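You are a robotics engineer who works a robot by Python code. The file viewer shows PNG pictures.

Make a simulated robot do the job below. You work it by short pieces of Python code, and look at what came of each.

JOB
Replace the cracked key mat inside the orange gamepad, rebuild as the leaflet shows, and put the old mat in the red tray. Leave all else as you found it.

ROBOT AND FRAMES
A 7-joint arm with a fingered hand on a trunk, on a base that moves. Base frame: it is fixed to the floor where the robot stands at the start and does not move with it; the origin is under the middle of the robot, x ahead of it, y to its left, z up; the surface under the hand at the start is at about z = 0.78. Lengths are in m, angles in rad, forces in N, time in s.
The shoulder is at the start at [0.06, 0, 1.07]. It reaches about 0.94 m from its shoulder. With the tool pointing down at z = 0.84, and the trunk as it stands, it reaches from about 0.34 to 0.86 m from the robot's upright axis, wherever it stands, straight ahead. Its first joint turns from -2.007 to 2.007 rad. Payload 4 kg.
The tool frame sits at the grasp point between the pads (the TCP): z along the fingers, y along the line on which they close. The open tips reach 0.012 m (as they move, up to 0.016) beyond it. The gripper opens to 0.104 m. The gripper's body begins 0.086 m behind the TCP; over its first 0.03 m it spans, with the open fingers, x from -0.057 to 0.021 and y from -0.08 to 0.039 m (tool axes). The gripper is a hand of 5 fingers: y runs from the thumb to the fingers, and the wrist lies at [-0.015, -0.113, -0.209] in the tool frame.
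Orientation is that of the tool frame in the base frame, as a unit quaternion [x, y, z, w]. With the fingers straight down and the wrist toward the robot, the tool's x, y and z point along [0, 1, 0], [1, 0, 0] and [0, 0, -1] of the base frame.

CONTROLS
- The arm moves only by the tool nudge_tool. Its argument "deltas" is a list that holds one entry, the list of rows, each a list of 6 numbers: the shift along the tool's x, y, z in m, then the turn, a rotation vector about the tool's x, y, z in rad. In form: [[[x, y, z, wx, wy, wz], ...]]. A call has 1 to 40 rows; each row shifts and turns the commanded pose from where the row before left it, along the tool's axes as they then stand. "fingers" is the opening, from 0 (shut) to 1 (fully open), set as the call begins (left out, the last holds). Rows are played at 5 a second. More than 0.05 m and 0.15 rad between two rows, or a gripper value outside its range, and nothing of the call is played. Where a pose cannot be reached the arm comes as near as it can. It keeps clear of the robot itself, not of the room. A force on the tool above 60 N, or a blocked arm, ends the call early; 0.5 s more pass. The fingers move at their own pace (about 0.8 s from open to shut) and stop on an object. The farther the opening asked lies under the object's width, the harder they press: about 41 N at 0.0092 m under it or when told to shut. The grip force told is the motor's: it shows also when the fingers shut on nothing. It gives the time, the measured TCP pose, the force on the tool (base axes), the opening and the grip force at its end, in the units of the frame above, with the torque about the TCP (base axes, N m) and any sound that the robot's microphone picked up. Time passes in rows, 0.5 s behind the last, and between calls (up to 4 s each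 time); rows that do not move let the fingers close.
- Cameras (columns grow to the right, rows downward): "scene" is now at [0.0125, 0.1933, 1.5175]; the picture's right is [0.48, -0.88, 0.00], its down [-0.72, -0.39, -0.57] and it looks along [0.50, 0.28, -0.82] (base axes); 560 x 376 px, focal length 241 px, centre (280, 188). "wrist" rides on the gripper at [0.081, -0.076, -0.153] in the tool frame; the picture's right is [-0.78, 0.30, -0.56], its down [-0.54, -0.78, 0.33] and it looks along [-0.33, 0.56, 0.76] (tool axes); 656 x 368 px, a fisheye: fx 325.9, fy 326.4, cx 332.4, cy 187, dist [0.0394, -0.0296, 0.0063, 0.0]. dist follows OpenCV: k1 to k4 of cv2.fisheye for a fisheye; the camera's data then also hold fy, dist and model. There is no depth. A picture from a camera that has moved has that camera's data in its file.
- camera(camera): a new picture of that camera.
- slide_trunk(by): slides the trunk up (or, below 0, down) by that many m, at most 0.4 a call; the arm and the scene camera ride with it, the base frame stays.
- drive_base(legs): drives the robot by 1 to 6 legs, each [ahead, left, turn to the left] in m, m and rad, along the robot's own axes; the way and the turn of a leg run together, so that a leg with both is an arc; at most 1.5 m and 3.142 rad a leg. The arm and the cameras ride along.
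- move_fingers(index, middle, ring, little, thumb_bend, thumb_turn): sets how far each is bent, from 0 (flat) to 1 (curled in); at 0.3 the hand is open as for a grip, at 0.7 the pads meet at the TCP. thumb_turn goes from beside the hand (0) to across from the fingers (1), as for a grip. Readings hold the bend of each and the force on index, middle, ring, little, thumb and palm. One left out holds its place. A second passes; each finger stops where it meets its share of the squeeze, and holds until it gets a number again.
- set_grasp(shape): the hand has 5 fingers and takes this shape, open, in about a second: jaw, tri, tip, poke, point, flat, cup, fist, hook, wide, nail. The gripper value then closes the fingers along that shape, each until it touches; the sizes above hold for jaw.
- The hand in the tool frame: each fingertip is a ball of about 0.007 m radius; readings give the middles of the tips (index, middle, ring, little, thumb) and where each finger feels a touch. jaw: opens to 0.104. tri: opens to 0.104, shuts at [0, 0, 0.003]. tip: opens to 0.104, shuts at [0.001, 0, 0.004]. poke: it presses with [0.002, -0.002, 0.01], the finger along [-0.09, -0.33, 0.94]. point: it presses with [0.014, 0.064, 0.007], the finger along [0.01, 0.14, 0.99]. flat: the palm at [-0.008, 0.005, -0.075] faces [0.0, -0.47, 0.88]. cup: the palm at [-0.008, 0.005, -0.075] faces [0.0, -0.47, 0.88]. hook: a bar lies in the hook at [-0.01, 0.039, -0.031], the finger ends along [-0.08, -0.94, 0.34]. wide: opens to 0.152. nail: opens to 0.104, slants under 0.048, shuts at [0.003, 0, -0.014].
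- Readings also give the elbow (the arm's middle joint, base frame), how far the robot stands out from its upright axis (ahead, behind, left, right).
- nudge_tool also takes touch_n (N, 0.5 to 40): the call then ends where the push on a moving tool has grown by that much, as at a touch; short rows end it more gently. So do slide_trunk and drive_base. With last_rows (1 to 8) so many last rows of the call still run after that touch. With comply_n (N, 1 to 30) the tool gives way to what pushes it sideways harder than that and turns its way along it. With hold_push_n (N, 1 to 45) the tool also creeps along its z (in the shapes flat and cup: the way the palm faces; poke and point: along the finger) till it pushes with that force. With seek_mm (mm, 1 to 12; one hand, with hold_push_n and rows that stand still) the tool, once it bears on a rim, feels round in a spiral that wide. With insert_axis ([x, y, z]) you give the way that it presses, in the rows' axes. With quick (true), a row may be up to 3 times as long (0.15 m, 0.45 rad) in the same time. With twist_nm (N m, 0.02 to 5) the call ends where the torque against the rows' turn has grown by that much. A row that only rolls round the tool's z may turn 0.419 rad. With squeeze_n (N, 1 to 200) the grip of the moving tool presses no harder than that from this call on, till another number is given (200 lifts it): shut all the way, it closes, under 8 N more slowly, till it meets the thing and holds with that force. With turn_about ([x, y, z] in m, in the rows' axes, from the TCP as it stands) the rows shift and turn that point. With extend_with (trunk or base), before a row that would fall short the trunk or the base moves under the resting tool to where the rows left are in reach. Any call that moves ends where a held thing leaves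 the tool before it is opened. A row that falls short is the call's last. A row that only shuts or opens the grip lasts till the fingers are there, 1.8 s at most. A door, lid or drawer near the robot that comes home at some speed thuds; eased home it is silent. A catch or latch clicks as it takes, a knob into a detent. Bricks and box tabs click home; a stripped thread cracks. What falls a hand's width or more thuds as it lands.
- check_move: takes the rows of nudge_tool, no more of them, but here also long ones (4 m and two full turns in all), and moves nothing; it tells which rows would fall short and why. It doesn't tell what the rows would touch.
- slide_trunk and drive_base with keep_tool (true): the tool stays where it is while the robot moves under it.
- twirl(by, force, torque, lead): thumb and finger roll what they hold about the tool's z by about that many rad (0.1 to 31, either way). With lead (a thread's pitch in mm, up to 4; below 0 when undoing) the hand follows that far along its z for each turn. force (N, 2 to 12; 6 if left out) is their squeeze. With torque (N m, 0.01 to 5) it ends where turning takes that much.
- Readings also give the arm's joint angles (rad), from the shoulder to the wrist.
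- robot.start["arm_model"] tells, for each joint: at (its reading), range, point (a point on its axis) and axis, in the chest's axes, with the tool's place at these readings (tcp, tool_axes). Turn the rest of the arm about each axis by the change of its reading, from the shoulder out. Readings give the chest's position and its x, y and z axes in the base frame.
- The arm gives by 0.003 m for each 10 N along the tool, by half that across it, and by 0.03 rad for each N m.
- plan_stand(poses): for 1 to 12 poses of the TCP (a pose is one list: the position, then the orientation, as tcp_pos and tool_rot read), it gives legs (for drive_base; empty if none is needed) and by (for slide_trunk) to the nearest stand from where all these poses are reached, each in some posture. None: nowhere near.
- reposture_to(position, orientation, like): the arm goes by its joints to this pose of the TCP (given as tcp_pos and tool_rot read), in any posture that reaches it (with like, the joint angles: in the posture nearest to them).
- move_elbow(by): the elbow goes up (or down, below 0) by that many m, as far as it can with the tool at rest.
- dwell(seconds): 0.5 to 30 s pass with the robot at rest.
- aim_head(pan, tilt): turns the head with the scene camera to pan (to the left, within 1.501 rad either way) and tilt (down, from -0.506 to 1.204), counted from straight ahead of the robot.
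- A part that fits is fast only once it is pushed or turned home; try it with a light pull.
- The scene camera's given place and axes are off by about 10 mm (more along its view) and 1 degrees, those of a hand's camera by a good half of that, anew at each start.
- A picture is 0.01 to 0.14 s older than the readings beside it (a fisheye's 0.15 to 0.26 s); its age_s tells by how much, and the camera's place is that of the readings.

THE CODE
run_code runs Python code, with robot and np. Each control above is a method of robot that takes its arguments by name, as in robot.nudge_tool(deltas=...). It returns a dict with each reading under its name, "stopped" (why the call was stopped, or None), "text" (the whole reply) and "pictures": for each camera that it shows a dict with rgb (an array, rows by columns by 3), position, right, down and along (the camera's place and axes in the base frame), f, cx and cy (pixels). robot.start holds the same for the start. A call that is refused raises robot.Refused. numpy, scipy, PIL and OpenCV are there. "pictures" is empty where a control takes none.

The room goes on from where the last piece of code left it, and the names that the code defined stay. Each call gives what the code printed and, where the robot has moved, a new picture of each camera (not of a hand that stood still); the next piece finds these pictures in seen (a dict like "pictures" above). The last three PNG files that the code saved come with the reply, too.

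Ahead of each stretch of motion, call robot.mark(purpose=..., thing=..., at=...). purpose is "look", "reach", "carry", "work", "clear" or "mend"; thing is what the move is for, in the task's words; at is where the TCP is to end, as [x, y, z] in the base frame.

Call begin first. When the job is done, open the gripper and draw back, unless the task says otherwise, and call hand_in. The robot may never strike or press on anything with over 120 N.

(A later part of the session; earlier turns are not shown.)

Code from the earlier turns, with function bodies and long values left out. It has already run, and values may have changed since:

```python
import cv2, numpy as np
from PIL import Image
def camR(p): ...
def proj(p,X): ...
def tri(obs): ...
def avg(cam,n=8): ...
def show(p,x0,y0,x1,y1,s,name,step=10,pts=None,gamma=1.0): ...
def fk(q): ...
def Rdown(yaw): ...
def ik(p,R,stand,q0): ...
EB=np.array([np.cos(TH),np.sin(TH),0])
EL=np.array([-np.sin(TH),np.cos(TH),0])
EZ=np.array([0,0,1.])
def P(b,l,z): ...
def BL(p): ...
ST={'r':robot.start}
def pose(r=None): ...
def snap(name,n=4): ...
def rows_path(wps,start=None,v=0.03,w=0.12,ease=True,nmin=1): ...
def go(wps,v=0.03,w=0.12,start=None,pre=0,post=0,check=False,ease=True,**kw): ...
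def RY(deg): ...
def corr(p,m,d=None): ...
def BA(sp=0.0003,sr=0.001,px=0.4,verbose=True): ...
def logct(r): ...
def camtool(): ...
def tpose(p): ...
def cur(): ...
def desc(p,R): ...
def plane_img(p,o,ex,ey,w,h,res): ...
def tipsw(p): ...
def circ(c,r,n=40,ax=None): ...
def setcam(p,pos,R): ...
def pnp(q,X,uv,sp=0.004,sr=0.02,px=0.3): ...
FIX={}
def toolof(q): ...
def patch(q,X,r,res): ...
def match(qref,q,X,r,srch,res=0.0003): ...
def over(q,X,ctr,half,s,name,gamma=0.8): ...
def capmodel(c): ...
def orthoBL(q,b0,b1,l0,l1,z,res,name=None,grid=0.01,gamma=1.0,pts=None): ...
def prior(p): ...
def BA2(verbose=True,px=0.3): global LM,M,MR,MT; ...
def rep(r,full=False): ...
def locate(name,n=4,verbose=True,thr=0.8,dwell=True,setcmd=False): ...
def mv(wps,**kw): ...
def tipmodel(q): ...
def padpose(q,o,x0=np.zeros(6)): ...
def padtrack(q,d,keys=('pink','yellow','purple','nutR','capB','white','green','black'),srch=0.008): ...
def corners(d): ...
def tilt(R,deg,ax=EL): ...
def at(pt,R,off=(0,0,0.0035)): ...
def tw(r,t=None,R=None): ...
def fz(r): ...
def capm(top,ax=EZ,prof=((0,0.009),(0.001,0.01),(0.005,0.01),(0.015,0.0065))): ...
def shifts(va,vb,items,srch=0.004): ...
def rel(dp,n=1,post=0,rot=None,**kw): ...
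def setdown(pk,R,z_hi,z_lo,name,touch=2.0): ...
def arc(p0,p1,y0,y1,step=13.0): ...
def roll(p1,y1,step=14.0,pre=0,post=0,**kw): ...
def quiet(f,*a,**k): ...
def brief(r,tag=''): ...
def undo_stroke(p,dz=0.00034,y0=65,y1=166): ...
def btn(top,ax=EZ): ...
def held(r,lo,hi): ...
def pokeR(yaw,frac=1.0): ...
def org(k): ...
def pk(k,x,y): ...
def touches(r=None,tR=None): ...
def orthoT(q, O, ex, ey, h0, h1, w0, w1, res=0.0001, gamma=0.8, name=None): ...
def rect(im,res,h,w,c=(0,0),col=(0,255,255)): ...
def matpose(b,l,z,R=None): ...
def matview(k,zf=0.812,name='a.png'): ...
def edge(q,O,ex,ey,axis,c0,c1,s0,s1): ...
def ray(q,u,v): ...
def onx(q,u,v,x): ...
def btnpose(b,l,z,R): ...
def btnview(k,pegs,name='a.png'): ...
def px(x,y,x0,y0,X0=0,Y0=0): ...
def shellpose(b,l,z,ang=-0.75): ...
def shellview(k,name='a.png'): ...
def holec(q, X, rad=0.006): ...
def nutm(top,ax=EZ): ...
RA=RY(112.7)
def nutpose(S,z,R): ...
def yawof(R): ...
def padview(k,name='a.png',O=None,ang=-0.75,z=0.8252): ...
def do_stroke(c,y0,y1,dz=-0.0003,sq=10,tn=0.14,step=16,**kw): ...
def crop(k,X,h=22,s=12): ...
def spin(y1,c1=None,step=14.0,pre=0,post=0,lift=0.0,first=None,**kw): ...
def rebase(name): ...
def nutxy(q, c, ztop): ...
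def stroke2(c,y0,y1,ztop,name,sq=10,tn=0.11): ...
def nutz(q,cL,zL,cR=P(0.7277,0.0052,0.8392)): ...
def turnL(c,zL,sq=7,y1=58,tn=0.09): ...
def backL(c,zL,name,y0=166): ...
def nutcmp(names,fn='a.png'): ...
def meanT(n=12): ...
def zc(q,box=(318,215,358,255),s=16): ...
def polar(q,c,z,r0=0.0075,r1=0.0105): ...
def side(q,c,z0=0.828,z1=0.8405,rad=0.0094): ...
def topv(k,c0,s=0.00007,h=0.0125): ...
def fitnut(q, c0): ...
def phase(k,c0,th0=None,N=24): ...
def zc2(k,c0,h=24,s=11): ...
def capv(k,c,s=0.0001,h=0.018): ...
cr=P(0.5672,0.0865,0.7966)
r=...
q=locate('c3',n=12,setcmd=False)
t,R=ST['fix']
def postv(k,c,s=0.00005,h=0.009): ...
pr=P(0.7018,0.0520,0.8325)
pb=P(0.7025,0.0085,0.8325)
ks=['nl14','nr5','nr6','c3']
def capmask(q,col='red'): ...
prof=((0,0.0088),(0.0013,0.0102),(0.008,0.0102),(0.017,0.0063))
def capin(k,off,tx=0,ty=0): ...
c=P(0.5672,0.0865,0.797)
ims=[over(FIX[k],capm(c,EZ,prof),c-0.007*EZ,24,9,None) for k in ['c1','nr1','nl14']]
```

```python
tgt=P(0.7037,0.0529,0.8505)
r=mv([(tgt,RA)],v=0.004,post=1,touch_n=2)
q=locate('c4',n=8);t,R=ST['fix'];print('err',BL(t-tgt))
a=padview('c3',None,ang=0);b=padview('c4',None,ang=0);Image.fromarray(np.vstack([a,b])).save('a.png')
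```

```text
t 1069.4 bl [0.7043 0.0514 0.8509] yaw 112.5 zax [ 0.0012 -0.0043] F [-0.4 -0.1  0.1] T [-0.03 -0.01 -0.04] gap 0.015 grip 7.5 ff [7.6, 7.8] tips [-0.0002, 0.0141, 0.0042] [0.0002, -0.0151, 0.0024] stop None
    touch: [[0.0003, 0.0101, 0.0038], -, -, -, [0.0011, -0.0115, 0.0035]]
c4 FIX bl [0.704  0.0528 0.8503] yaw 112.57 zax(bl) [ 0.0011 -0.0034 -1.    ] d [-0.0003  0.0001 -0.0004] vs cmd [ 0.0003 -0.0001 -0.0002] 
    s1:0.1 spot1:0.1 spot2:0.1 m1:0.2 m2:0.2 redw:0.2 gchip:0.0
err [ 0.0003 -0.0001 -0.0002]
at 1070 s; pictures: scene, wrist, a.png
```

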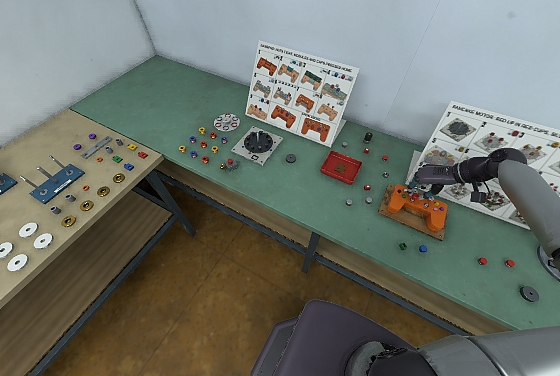

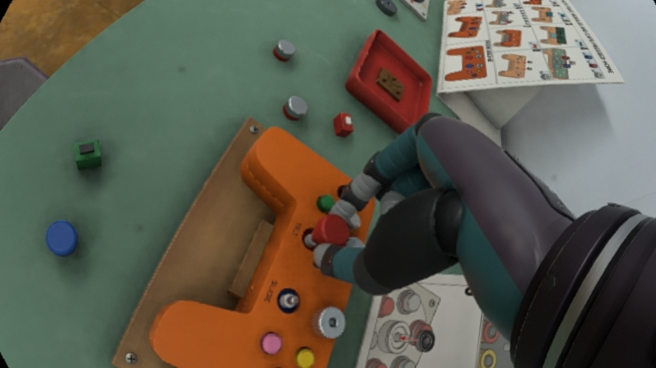

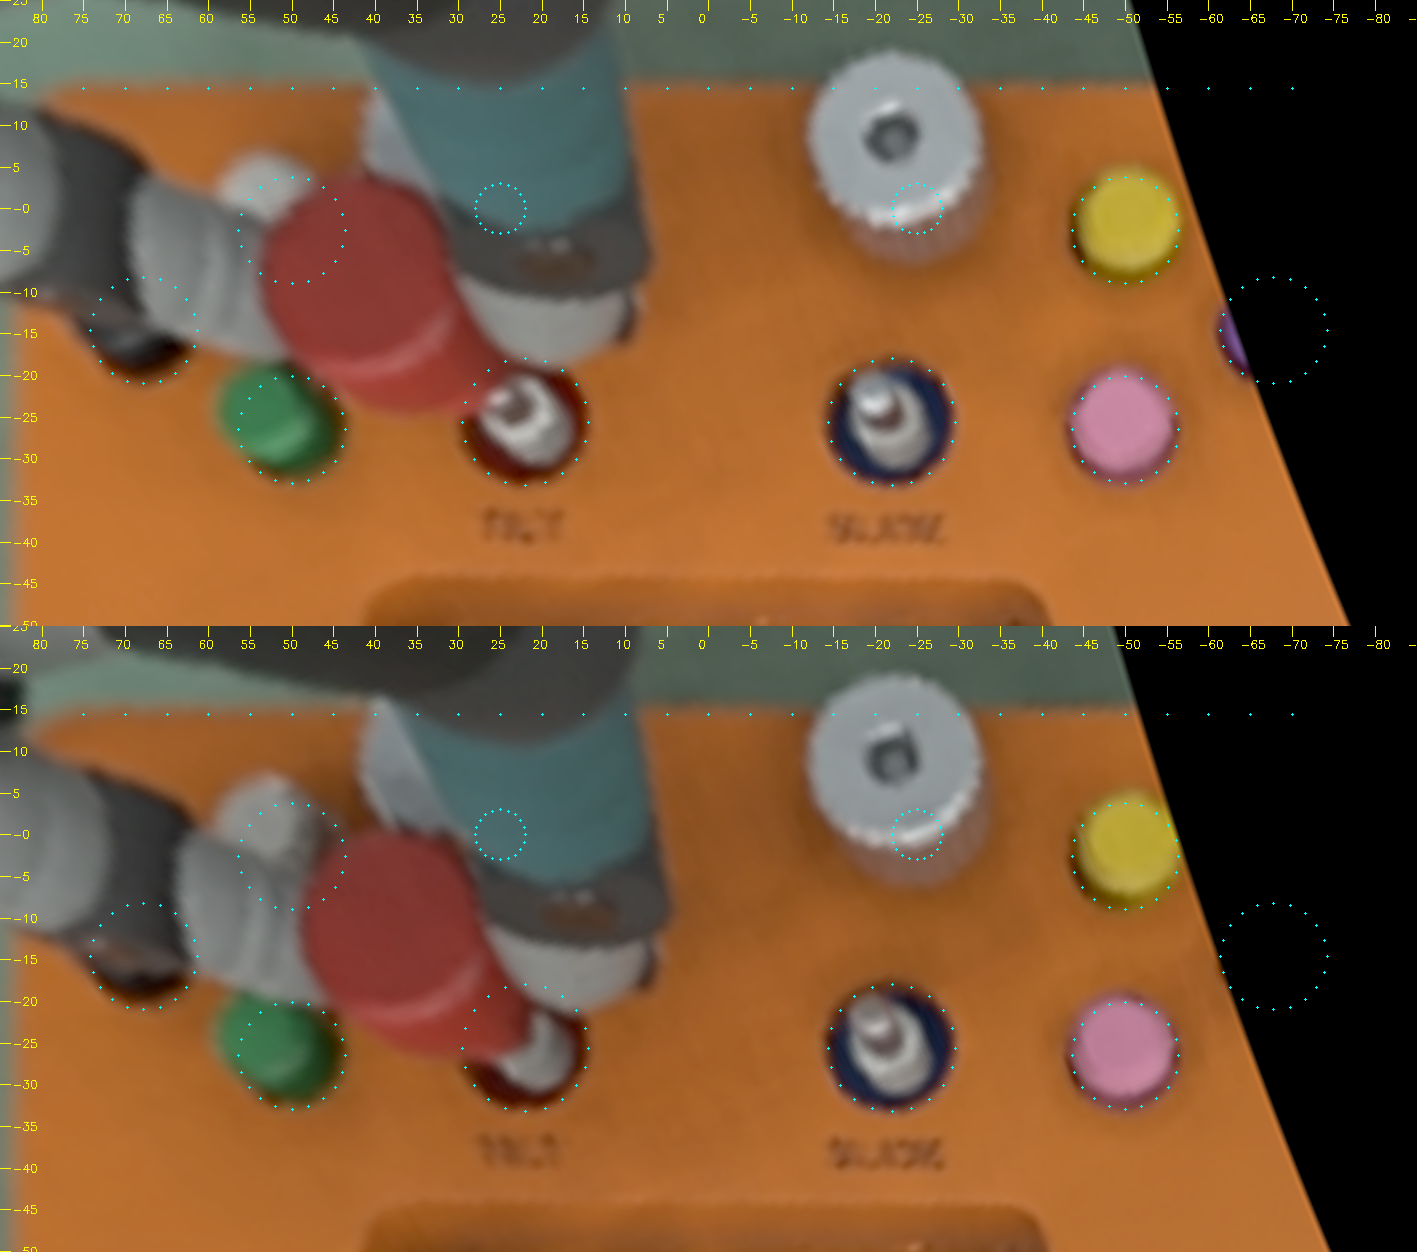

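```python
robot.mark(purpose="work",thing="red cap",at=[float(x) for x in P(0.7037,0.0529,0.8435)])
r=rel(-0.008*EZ,n=8,post=1,touch_n=2.5)
q=locate('c5',n=8);t,R=ST['fix'];brief(ST['r'],'rest')
over(q,None,t-0.012*EZ,32,14,'a.png');
```

```text
t 1072.4 bl [0.7041 0.0529 0.8438] yaw 112.5 zax [ 0.0012 -0.0043] F [ 0.6 -0.7 -0.1] T [-0.   -0.01  0.01] gap 0.0151 grip 8.2 ff [7.5, 8.1] tips [-0.0002, 0.0141, 0.0042] [0.0002, -0.0151, 0.0024] stop stopped in row 9: the force on the tool changed by as much as was asked; the commanded pose now lies on the row's line, as far along as the tool got
    touch: [[0.0015, 0.0103, 0.0036], -, -, -, [0.0009, -0.0113, 0.0028]]
    heard: snap
    stopped in row 9: the force on the tool changed by as much as was asked; the commanded pose now lies on the row's line, as far along as the tool got
c5 FIX bl [0.7043 0.0526 0.844 ] yaw 112.59 zax(bl) [ 0.0006 -0.0025 -1.    ] d [-0.0006 -0.0006 -0.0004] vs cmd [ 0.0006 -0.0003  0.0015] 
    s1:0.0 spot1:0.1 spot2:0.1 m1:0.3 m2:0.5 redw:0.1 gchip:0.0
rest t 1072.9 [0.7053 0.0533 0.8446] F [-0.2 -0.3 -0.5] Tz -0.01 gap 0.0151 ff 7.6 7.8 y 0.0141 -0.0151 []
at 1073 s; pictures: scene, wrist, a.png
```

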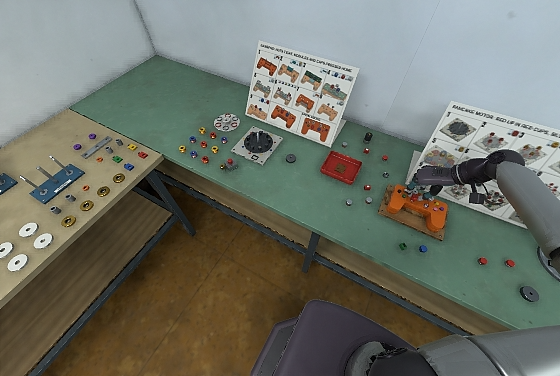

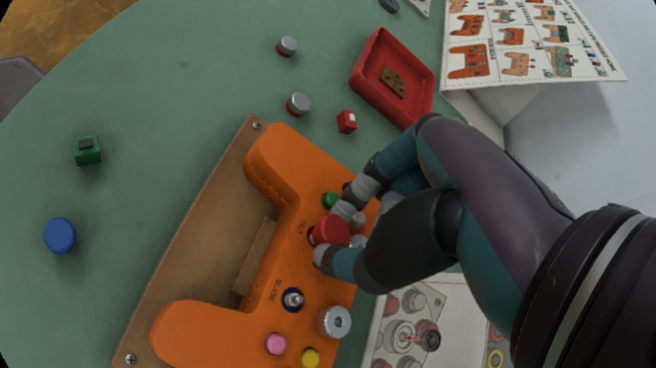

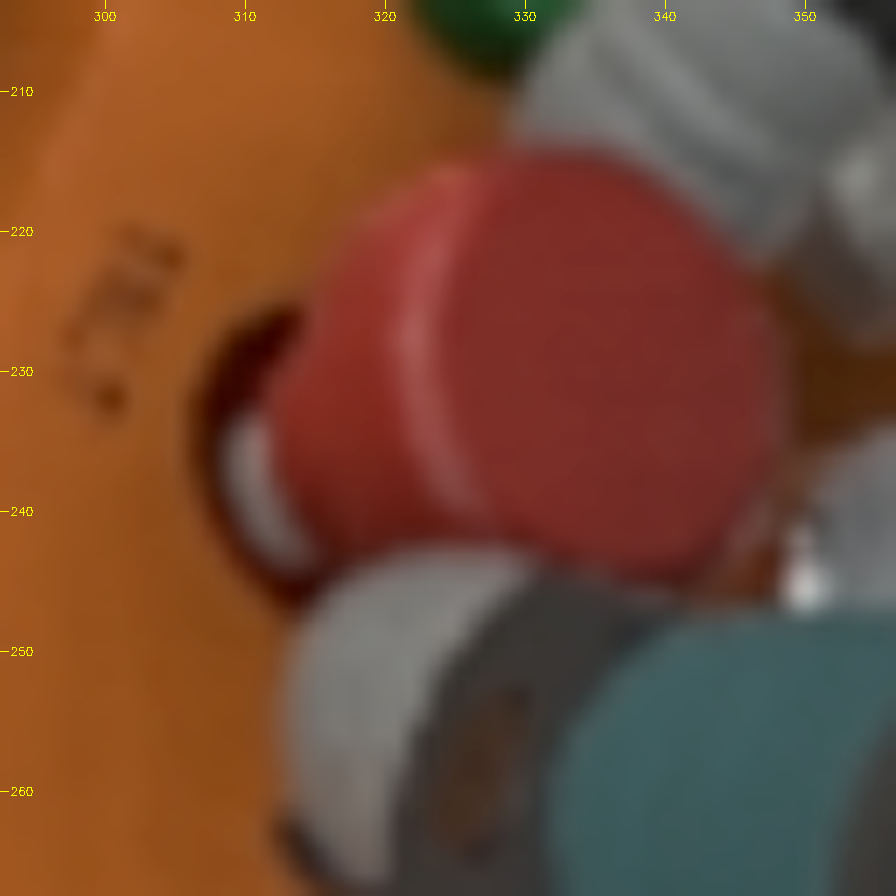

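```python
ST['cmd']=(ST['fix'][0],RA)
r=rel(-0.003*EZ,n=6,post=2,touch_n=4.5);z1=pose(r)[0][2]
r=robot.dwell(seconds=0.5);brief(r,'pressed');ST['r']=r
r=rel(0.0035*EZ,n=10,post=2,touch_n=max(1.3,fz(r)[2]+1.3))
r=robot.dwell(seconds=0.5);brief(r,'pulled');ST['r']=r
q=locate('c6',n=8,dwell=False);t,R=ST['fix']
over(q,None,t-0.012*EZ,32,14,'a.png');
```

```text
t 1075.3 bl [0.7049 0.0533 0.8444] yaw 112.5 zax [ 0.0012 -0.0043] F [-0.3 -1.4  1.4] T [-0.02 -0.   -0.04] gap 0.0137 grip 8.2 ff [7.2, 7.8] tips [0.001, 0.0141, 0.0032] [0.0002, -0.0151, 0.0024] stop stopped in row 8: the force on the tool changed by as much as was asked; the commanded pose now lies on the row's line, as far along as the tool got
    mean force: [-0.78, -1.32, 4.33]
    touch: [[0.0013, 0.01, 0.0041], -, -, -, [0.0009, -0.0112, 0.0031]]
    stopped in row 8: the force on the tool changed by as much as was asked; the commanded pose now lies on the row's line, as far along as the tool got
pressed t 1075.8 [0.7049 0.0533 0.8444] F [ 0.1 -1.   1.3] Tz -0.03 gap 0.0137 ff 7.1 7.7 y 0.0141 -0.0151 []
t 1078.7 bl [0.7043 0.0532 0.8452] yaw 112.5 zax [ 0.0016 -0.0024] F [-0.3 -0.2 -2. ] T [0.06 0.03 0.02] gap 0.0151 grip 8.4 ff [7.1, 7.5] tips [0.001, 0.0141, 0.0032] [0.0002, -0.0151, 0.0024] stop stopped in row 12: the force on the tool changed by as much as was asked; the commanded pose now lies on the row's line, as far along as the tool got
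    mean force: [-0.25, -0.49, -2.4]
    touch: [[0.0027, 0.0103, 0.0038], -, -, -, [0.0002, -0.0116, 0.0028]]
    stopped in row 12: the force on the tool changed by as much as was asked; the commanded pose now lies on the row's line, as far along as the tool got
pulled t 1079.2 [0.7043 0.0532 0.8451] F [ 0.4 -0.2 -1.5] Tz 0.02 gap 0.0152 ff 7.0 7.4 y 0.0141 -0.0151 []
c6 FIX bl [0.7041 0.0532 0.8451] yaw 112.55 zax(bl) [ 0.0004 -0.0021 -1.    ] d [-0.0001 -0.0002  0.    ] vs cmd [-0.0002  0.0006  0.0006] 
    s1:0.3 spot1:0.1 spot2:0.1 m1:0.3 m2:0.1 redw:0.1 gchip:0.0
at 1079 s; pictures: scene, wrist, a.png
```

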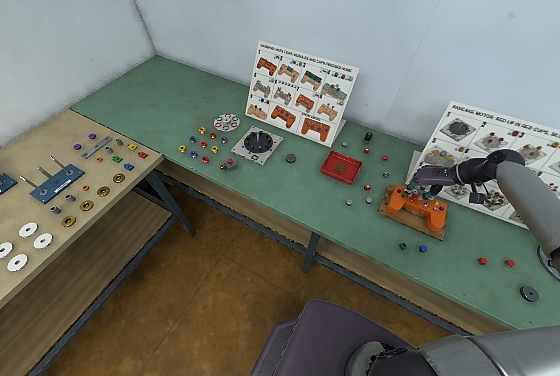

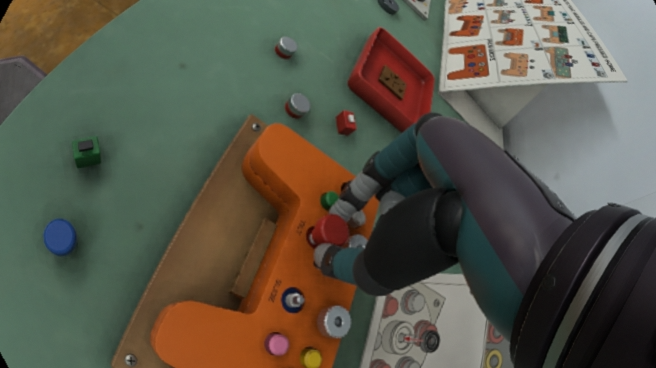

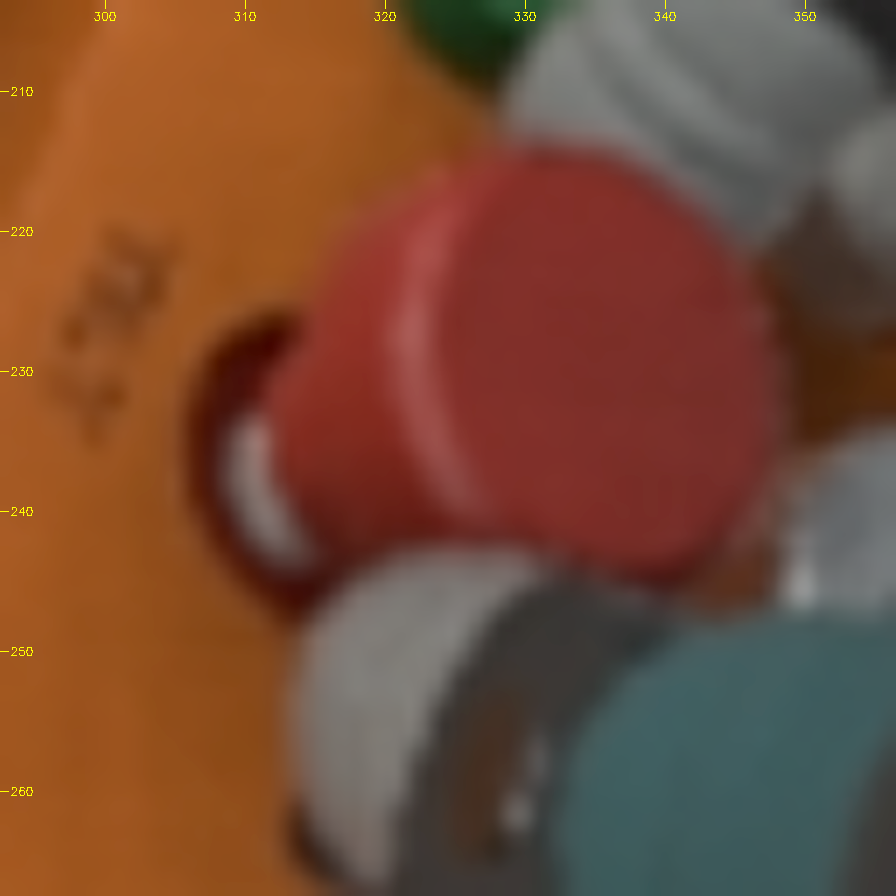

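```python
ST['cmd']=(ST['fix'][0],RA)
r=rel(-0.002*EZ,n=2,post=1,touch_n=5)
robot.mark(purpose="reach",thing="blue cap",at=[float(x) for x in P(0.5645,-0.0222,0.796)])
ST['cmd']=(P(0.7042,0.0529,0.8436),RA);t=ST['cmd'][0]
r=mv([(t+0.021*EZ,RA),(P(0.675,0.038,0.870),RA),(P(0.595,-0.009,0.856),RA),(P(0.566,-0.0218,0.832),RA),(P(0.5648,-0.0222,0.812),RA)],v=0.022,w=0.1,pre=2,post=1,fingers=0.29)
q=rebase('d1');print(BL(ST['fix'][0]))
cb=P(0.5642,-0.0228,0.797)
Image.fromarray(np.hstack([capv(k,cb,s=0.00008) for k in ['nr6','c6','d1']])).save('a.png')
```

```text
t 1080.0 bl [0.7054 0.0525 0.8427] yaw 112.5 zax [ 0.0016 -0.0024] F [ 0.4 -0.3 -0.1] T [ 0.07 -0.04  0.  ] gap 0.0144 grip 8.0 ff [7.3, 7.4] tips [0.001, 0.0141, 0.0032] [0.0016, -0.0165, 0.0028] stop None
    touch: [[0.0025, 0.0094, 0.0037], -, -, -, [0.0009, -0.0093, 0.0036]]
t 1083.8 bl [ 0.5651 -0.0225  0.8111] yaw 112.5 zax [ 0.0016 -0.0024] F [ 0.1  0.8 -0.1] T [ 0.01 -0.01 -0.02] gap 0.0293 grip 0.1 ff [0.0, 0.0] tips [-0.0001, 0.0221, 0.004] [-0.0001, -0.0231, 0.0029] stop None
[ 0.5651 -0.0218  0.8108]
at 1084 s; pictures: scene, wrist, a.png
```

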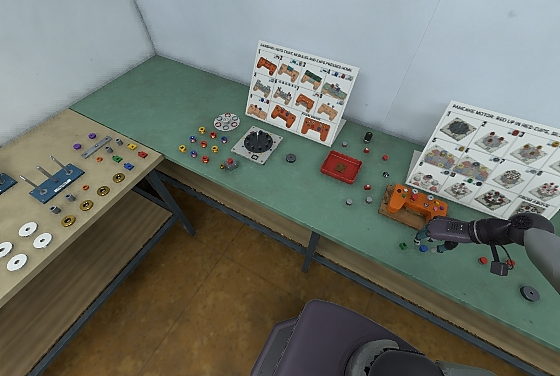

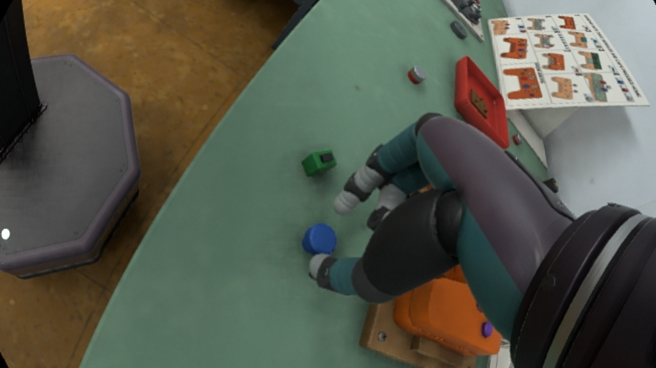

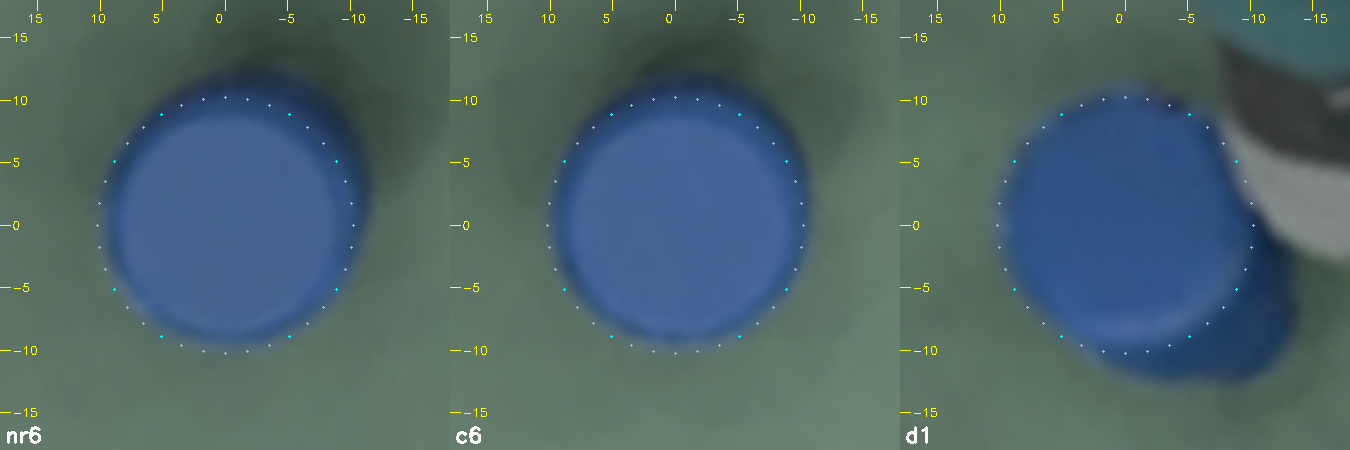

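```python
r=mv([(P(0.5646,-0.0222,0.7958),RA)],v=0.006,post=1,touch_n=3)
if not r['stopped']:
    r=rel([0,0,0],n=1,post=3,fingers=0.0,squeeze_n=8)
    if 0.012<r['finger_gap']<0.018:
        R85=RY(85)
        robot.mark(purpose="carry",thing="blue cap",at=[float(x) for x in P(0.7025,0.009,0.8445)])
        r=mv([(P(0.5646,-0.0222,0.815),RA),(P(0.60,-0.014,0.858),RY(105)),(P(0.68,0.003,0.872),RY(89)),(P(0.7025,0.0086,0.869),R85),(P(0.7025,0.0086,0.863),R85)],v=0.02,post=1)
        q=locate('d3',n=12);t,R=ST['fix'];ST['cmd']=(t,R85)
        pb=P(0.7020,0.0091,0.8325)
        top,ax=capin('d3',(0.0013,0.0001,-0.0015))
        Image.fromarray(np.hstack([postv('d3',pb,s=0.00003,h=0.01008),over(q,capm(top,ax,prof),top-0.005*EZ,24,14,None)])[:672]).save('a.png') if False else None
        postv('d3',pb);Image.fromarray(np.hstack([postv(k,pb) for k in ['nr6','c3','c6','d3']])).save('a.png')
        over(q,capm(top,ax,prof),top-0.008*EZ,30,14,'b.png')
```

```text
t 1085.7 bl [ 0.5646 -0.0229  0.7966] yaw 113.1 zax [-0.0004 -0.002 ] F [-0.9  0.   0.1] T [ 0.03 -0.02  0.  ] gap 0.0293 grip 0.1 ff [0.0, 0.0] tips [-0.0001, 0.0221, 0.004] [-0.0001, -0.0231, 0.0029] stop None
t 1087.4 bl [ 0.5646 -0.0227  0.7967] yaw 113.2 zax [-0.0004 -0.002 ] F [-0.3 -0.7  0.7] T [0.   0.01 0.01] gap 0.0171 grip 8.0 ff [7.5, 7.7] tips [-0.0003, 0.0142, 0.004] [0.0001, -0.0167, 0.0032] stop None
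    mean force: [-0.06, 0.15, 0.14]
    touch: [[0.0009, 0.0098, 0.0047], -, -, -, [-0.001, -0.0109, 0.0028]]
t 1090.4 bl [0.7041 0.0088 0.8628] yaw 85.1 zax [ 0.001  -0.0027] F [ 0.4 -0.3 -0.1] T [0.01 0.03 0.02] gap 0.0163 grip 8.2 ff [7.7, 7.7] tips [-0.0003, 0.0142, 0.004] [0.0028, -0.0172, 0.0027] stop None
    touch: [[0.0013, 0.0104, 0.0041], -, -, -, [0.0009, -0.0114, 0.0031]]
d3 FIX bl [0.702  0.009  0.8636] yaw 85.04 zax(bl) [ 0.0005 -0.0021 -1.    ] d [-0.0014  0.0005  0.0003] vs cmd [-0.0005  0.0004  0.0006] 
    s1:0.2 s2:0.2 spot1:0.1 spot2:0.1 m1:0.4 m2:0.2 redw:0.2 gchip:0.2
at 1091 s; pictures: scene, wrist, a.png, b.png
```

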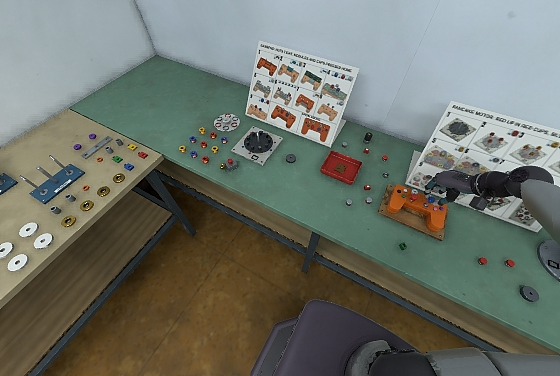

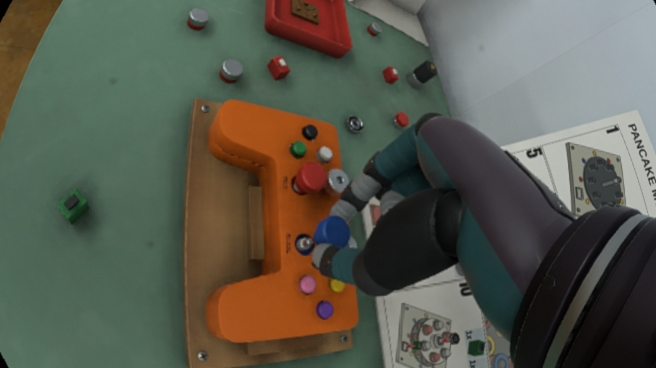

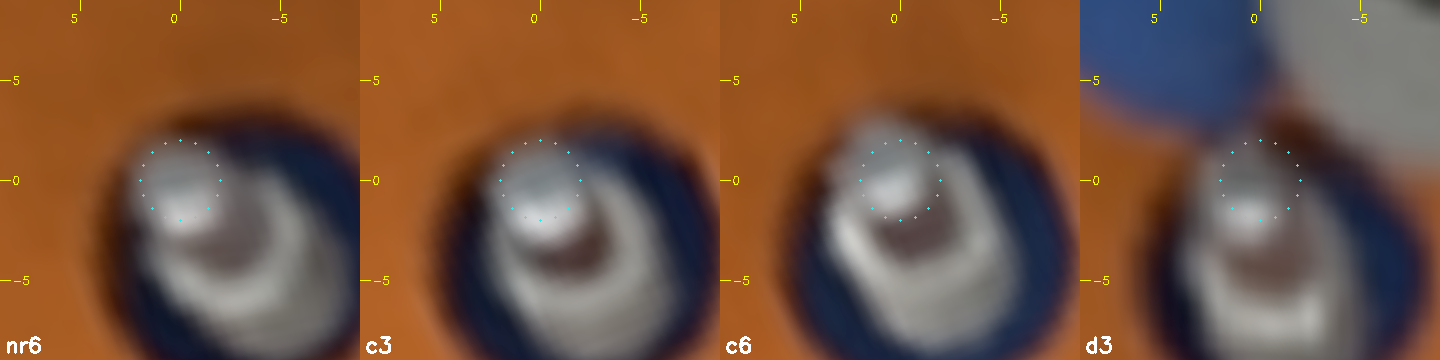

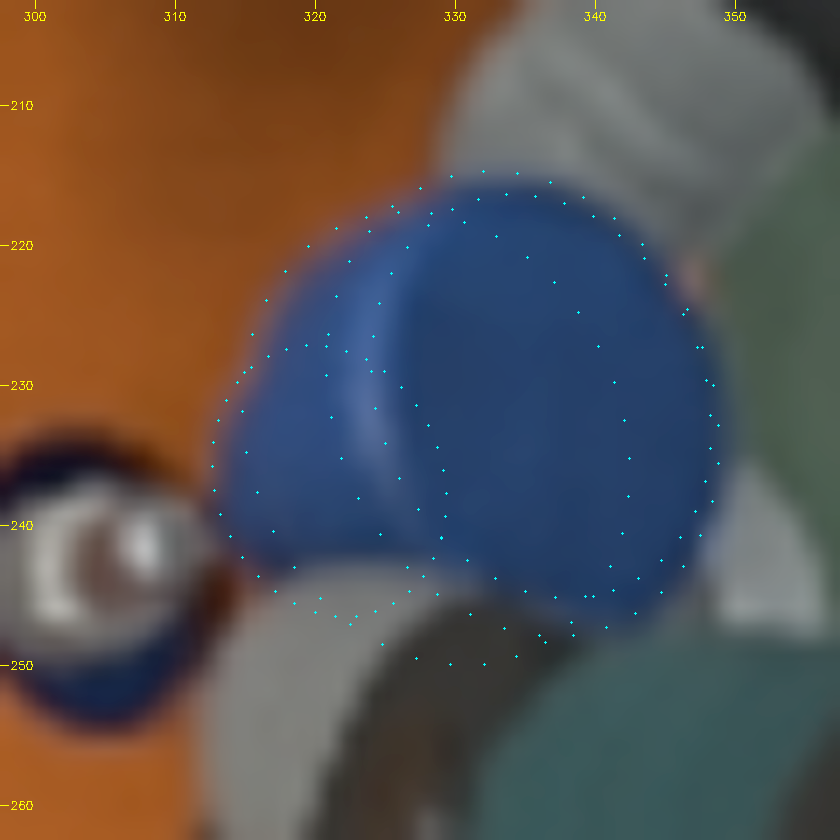

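```python
tgt=P(0.7026,0.0098,0.8505)
r=mv([(tgt,R85)],v=0.004,post=1,touch_n=2)
q=locate('d4',n=8);t,R=ST['fix'];print('err',BL(t-tgt))
over(q,None,t-0.012*EZ,40,11,'a.png');
```

```text
t 1092.5 bl [0.7033 0.0102 0.8502] yaw 85.1 zax [ 0.001  -0.0027] F [-0.1  1.3  0. ] T [-0.01  0.    0.02] gap 0.0161 grip 8.1 ff [7.6, 7.7] tips [-0.0003, 0.0142, 0.004] [0.001, -0.0172, 0.003] stop None
    touch: [[0.0009, 0.0104, 0.0039], -, -, -, [0.0006, -0.0112, 0.0027]]
d4 FIX bl [0.7019 0.0103 0.8509] yaw 85.04 zax(bl) [-0.0004 -0.0027 -1.    ] d [-0.0006  0.      0.    ] vs cmd [-0.0007  0.0005  0.0004] 
    s1:0.2 spot1:0.1 spot2:0.1 m1:0.3 redw:0.2 gchip:0.1 bear:0.3
err [-0.0007  0.0005  0.0004]
at 1093 s; pictures: scene, wrist, a.png
```

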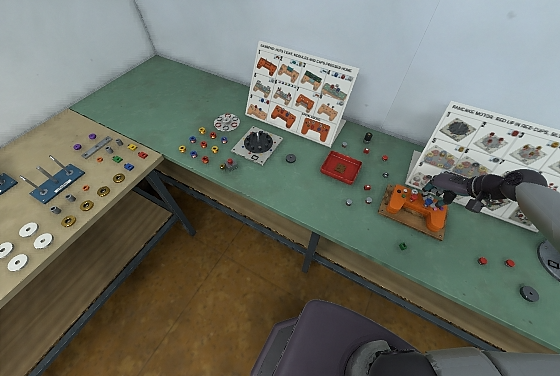

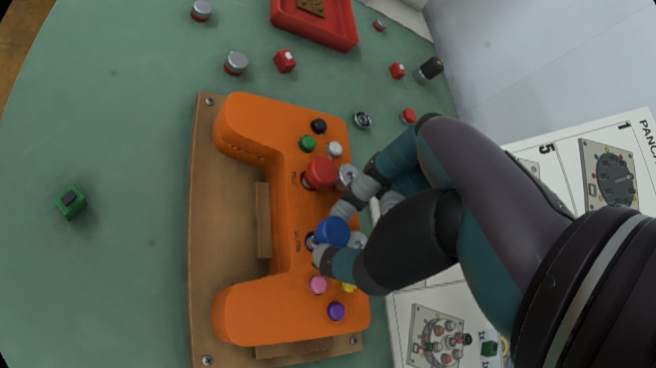

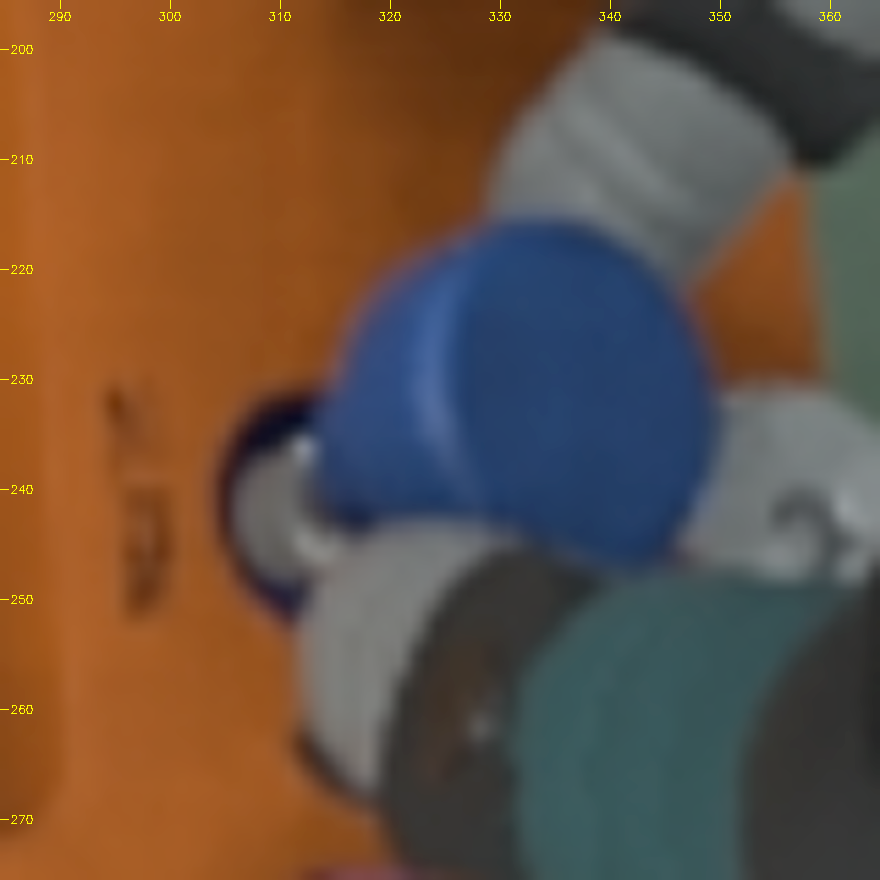

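```python
robot.mark(purpose="work",thing="blue cap",at=[float(x) for x in P(0.7026,0.0098,0.8435)])
t,R=ST['fix'];ST['cmd']=(t,R85)
d=P(0.7026,0.0098,0)-np.array([t[0],t[1],0])
rows=[np.r_[R85.T@(d-0.001*EZ),0,0,0]]+[np.r_[R85.T@(-0.001*EZ),0,0,0]]*8+[np.zeros(6)]
r=rep(robot.nudge_tool(deltas=[[[float(x) for x in w_] for w_ in rows]],touch_n=2.5))
q=locate('d5',n=8);t,R=ST['fix'];brief(ST['r'],'rest')
over(q,None,t-0.012*EZ,32,14,'a.png');
```

```text
t 1095.5 bl [0.7031 0.0094 0.8443] yaw 85.1 zax [ 0.001  -0.0027] F [-0.3 -0.4  0.1] T [-0.01  0.02 -0.02] gap 0.016 grip 8.6 ff [7.2, 7.8] tips [-0.0003, 0.0142, 0.004] [0.0006, -0.0155, 0.0026] stop stopped in row 10: the force on the tool changed by as much as was asked; the commanded pose now lies on the row's line, as far along as the tool got
    touch: [[0.0015, 0.0105, 0.0043], -, -, -, [0.0011, -0.0114, 0.0029]]
    heard: snap
    stopped in row 10: the force on the tool changed by as much as was asked; the commanded pose now lies on the row's line, as far along as the tool got
d5 FIX bl [0.7027 0.0093 0.8443] yaw 84.99 zax(bl) [-0.0008 -0.0021 -1.    ] d [-0.0004 -0.0003 -0.0004] vs cmd [ 0.0009 -0.001  -0.0065] 
    s1:0.2 spot1:0.2 spot2:0.0 m1:0.3 redw:0.0 gchip:0.1 bear:0.2
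rest t 1096.0 [0.7034 0.0095 0.8445] F [-0.2 -0.8 -0.2] Tz 0.0 gap 0.0162 ff 7.0 7.9 y 0.0144 -0.017 []
at 1096 s; pictures: scene, wrist, a.png
```

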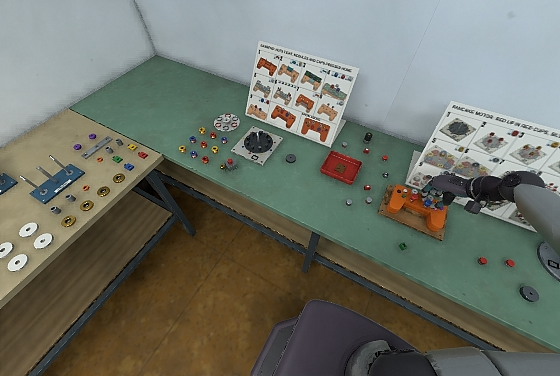

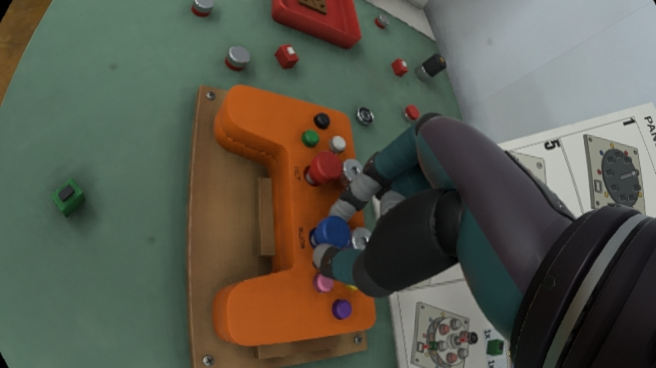

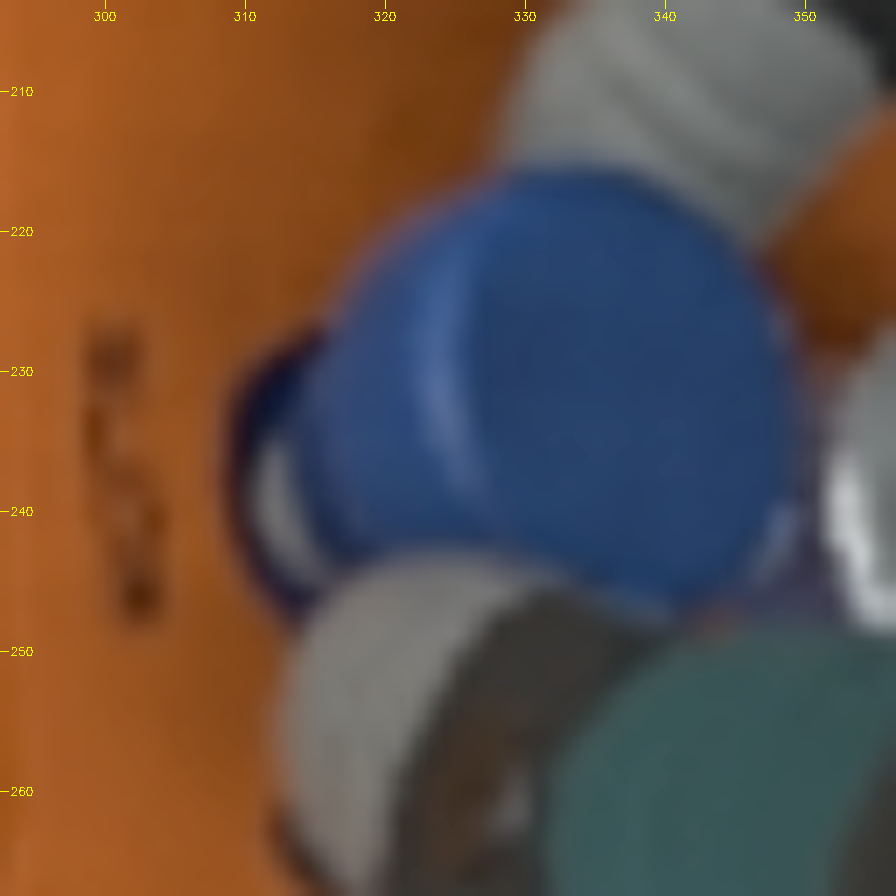

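```python
ST['cmd']=(ST['fix'][0],R85)
r=rel(-0.003*EZ,n=6,post=2,touch_n=4.5)
r=robot.dwell(seconds=0.5);brief(r,'pressed');ST['r']=r;mf=r['mean force'];print(mf)
r=rel(0.0035*EZ,n=10,post=2,touch_n=float(max(1.3,mf[2]+1.1)))
r=robot.dwell(seconds=0.5);brief(r,'pulled');ST['r']=r;print(r['mean force'])
q=locate('d6',n=8,dwell=False);t,R=ST['fix']
over(q,None,t-0.012*EZ,32,14,'a.png');
```

```text
t 1098.1 bl [0.7033 0.0096 0.8438] yaw 85.1 zax [ 0.001  -0.0027] F [-1.1 -0.5  1.5] T [ 0.01 -0.02 -0.03] gap 0.0167 grip 8.5 ff [7.7, 8.0] tips [0.0009, 0.0144, 0.0038] [0.0013, -0.017, 0.0033] stop stopped in row 8: the force on the tool changed by as much as was asked; the commanded pose now lies on the row's line, as far along as the tool got
    mean force: [-0.59, -0.72, 4.85]
    touch: [[0.0011, 0.0089, 0.0032], -, -, -, [0.0012, -0.0112, 0.0032]]
    stopped in row 8: the force on the tool changed by as much as was asked; the commanded pose now lies on the row's line, as far along as the tool got
pressed t 1098.6 [0.7033 0.0095 0.8439] F [0.3 0.2 1.5] Tz -0.02 gap 0.0167 ff 7.6 7.8 y 0.0144 -0.017 []
[0.22, 0.26, 1.54]
t 1101.2 bl [0.7034 0.0094 0.8435] yaw 85.1 zax [ 0.001  -0.0027] F [ 0.  -1.  -0.2] T [ 0.01 -0.03 -0.03] gap 0.016 grip 8.2 ff [7.3, 7.5] tips [0.0009, 0.0144, 0.0038] [0.0013, -0.017, 0.0033] stop None
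    mean force: [0.08, -0.22, -0.09]
    touch: [[0.002, 0.0093, 0.0045], -, -, -, [0.0001, -0.0108, 0.0031]]
pulled t 1101.7 [0.7034 0.0094 0.8435] F [-0.2  0.2 -0.4] Tz -0.01 gap 0.016 ff 7.3 7.5 y 0.0144 -0.017 []
[-0.23, 0.15, -0.41]
d6 FIX bl [0.7027 0.0093 0.8452] yaw 85.04 zax(bl) [ 0.0002 -0.0022 -1.    ] d [-0.0004 -0.0002  0.0007] vs cmd [-0.     -0.      0.0004] 
    s1:0.1 spot1:0.1 spot2:0.1 m1:0.3 redw:0.1 gchip:0.1 bear:0.6
at 1102 s; pictures: scene, wrist, a.png
```

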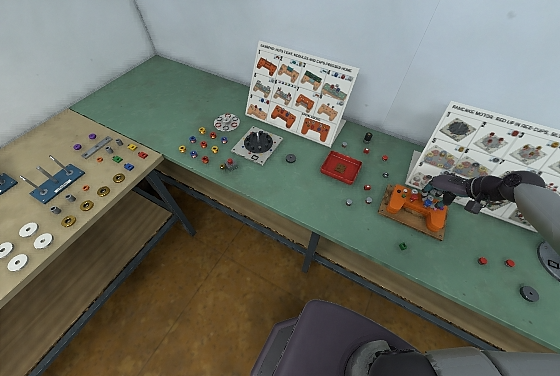

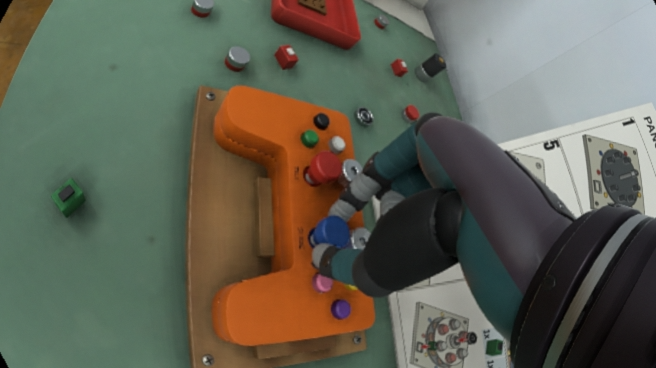

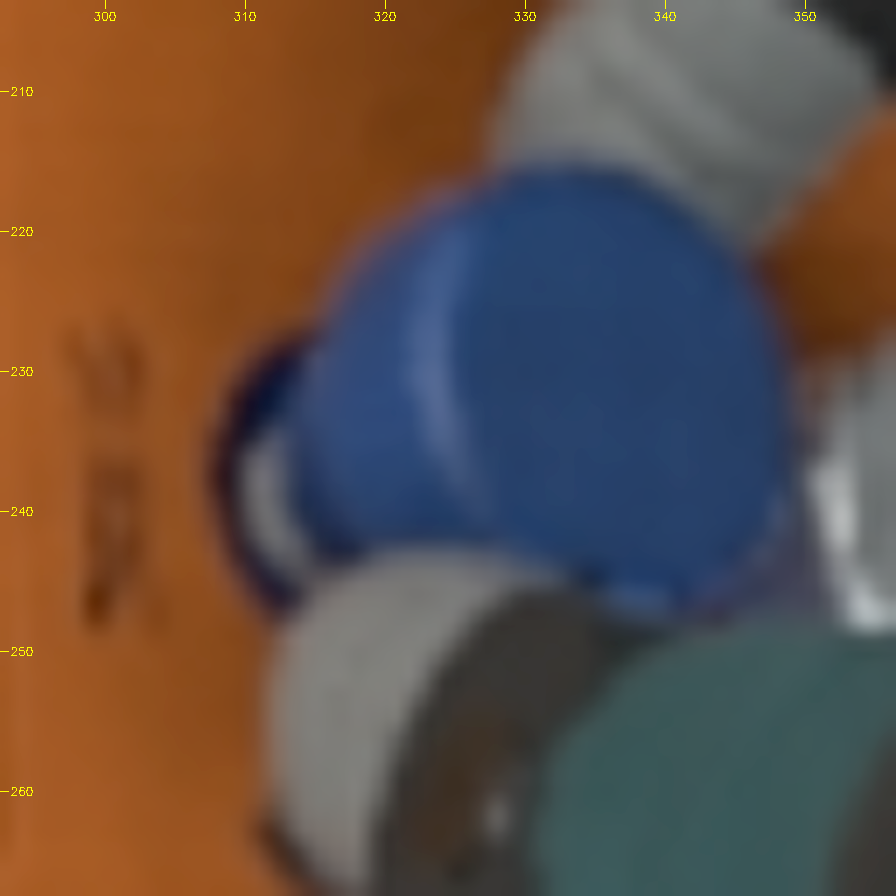

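```python
r=rel(0.002*EZ,n=7,post=2,touch_n=1.2)
r=robot.dwell(seconds=0.5);brief(r,'pulled');ST['r']=r;print(r['mean force'])
q=locate('d7',n=8,dwell=False);t,R=ST['fix']
```

```text
t 1102.8 bl [0.7025 0.0092 0.845 ] yaw 85.1 zax [ 0.001  -0.0027] F [ 0.2 -0.5 -0.9] T [ 0.03 -0.    0.02] gap 0.0158 grip 8.1 ff [7.4, 7.2] tips [0.0009, 0.0144, 0.0038] [0.0013, -0.017, 0.0033] stop stopped in row 3: the force on the tool changed by as much as was asked; the commanded pose now lies on the row's line, as far along as the tool got
    touch: [[0.0019, 0.0102, 0.0042], -, -, -, [0.0009, -0.0109, 0.0031]]
    stopped in row 3: the force on the tool changed by as much as was asked; the commanded pose now lies on the row's line, as far along as the tool got
pulled t 1103.5 [0.7035 0.0085 0.8456] F [-0.4 -0.  -1.5] Tz 0.01 gap 0.0158 ff 7.2 7.4 y 0.0144 -0.017 []
[-0.38, -0.2, -1.54]
d7 FIX bl [0.7028 0.0089 0.8454] yaw 85.04 zax(bl) [-0.0007 -0.0023 -1.    ] d [-0.0004 -0.     -0.0003] vs cmd [ 0.0001 -0.0004 -0.0014] 
    s1:0.2 spot1:0.1 spot2:0.1 m1:0.2 redw:0.0 gchip:0.2 bear:0.4
at 1103 s; pictures: scene, wrist
```

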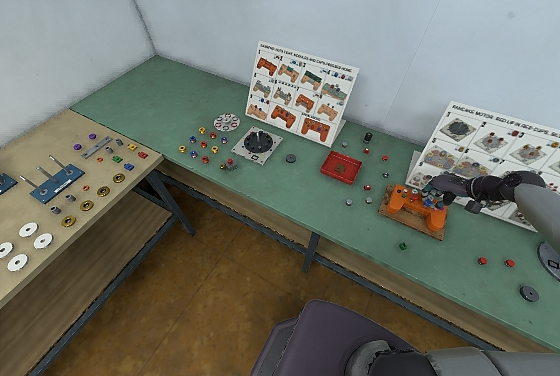

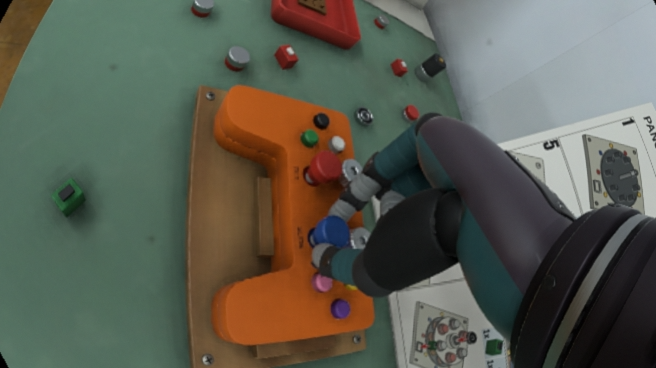

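```python
ST['cmd']=(ST['fix'][0],R85)
r=rel(-0.002*EZ,n=2,post=1,touch_n=5)
robot.mark(purpose="clear",thing="blue cap",at=[float(x) for x in P(0.7028,0.012,0.915)])
t=ST['cmd'][0]
r=mv([(t+0.022*EZ,R85),(P(0.7028,0.012,0.915),R85)],v=0.02,w=0.1,pre=2,post=1,fingers=0.29)
q=locate('e1',n=16);ST['cmd']=(ST['fix'][0],R85);print([l for l in r['text'].split('\n')+ST['r']['text'].split('\n') if 'heard' in l])
over(q,None,P(0.695,0.03,0.82),100,5,'a.png');
padview('e1','b.png',ang=0);
```

```text
t 1104.3 bl [0.7031 0.0092 0.8444] yaw 85.1 zax [ 0.0018 -0.0009] F [-0.5 -0.7  0.9] T [ 0.05 -0.04  0.02] gap 0.0157 grip 8.2 ff [7.3, 7.5] tips [0.0009, 0.0144, 0.0038] [0.0013, -0.017, 0.0033] stop None
    touch: [[0.0026, 0.0095, 0.0041], -, -, -, [0.0006, -0.0108, 0.0028]]
t 1107.0 bl [0.7041 0.0133 0.9161] yaw 85.1 zax [ 0.001  -0.0027] F [-0.3  0.  -0.1] T [ 0.02 -0.01  0.01] gap 0.0296 grip 0.0 ff [0.0, 0.0] tips [0.0003, 0.0227, 0.0037] [0.0, -0.0232, 0.0034] stop None
e1 FIX bl [0.7027 0.0135 0.9157] yaw 85.06 zax(bl) [ 0.     -0.0022 -1.    ] d [-0.0004 -0.0002 -0.0005] vs cmd [-0.0001  0.0015  0.0007] 
    s1:0.1 s2:0.3 spot1:0.2 spot2:0.1 m1:0.3 m2:0.3 redw:0.0 gchip:0.2 bear:0.2
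[]
at 1107 s; pictures: scene, wrist, a.png, b.png
```

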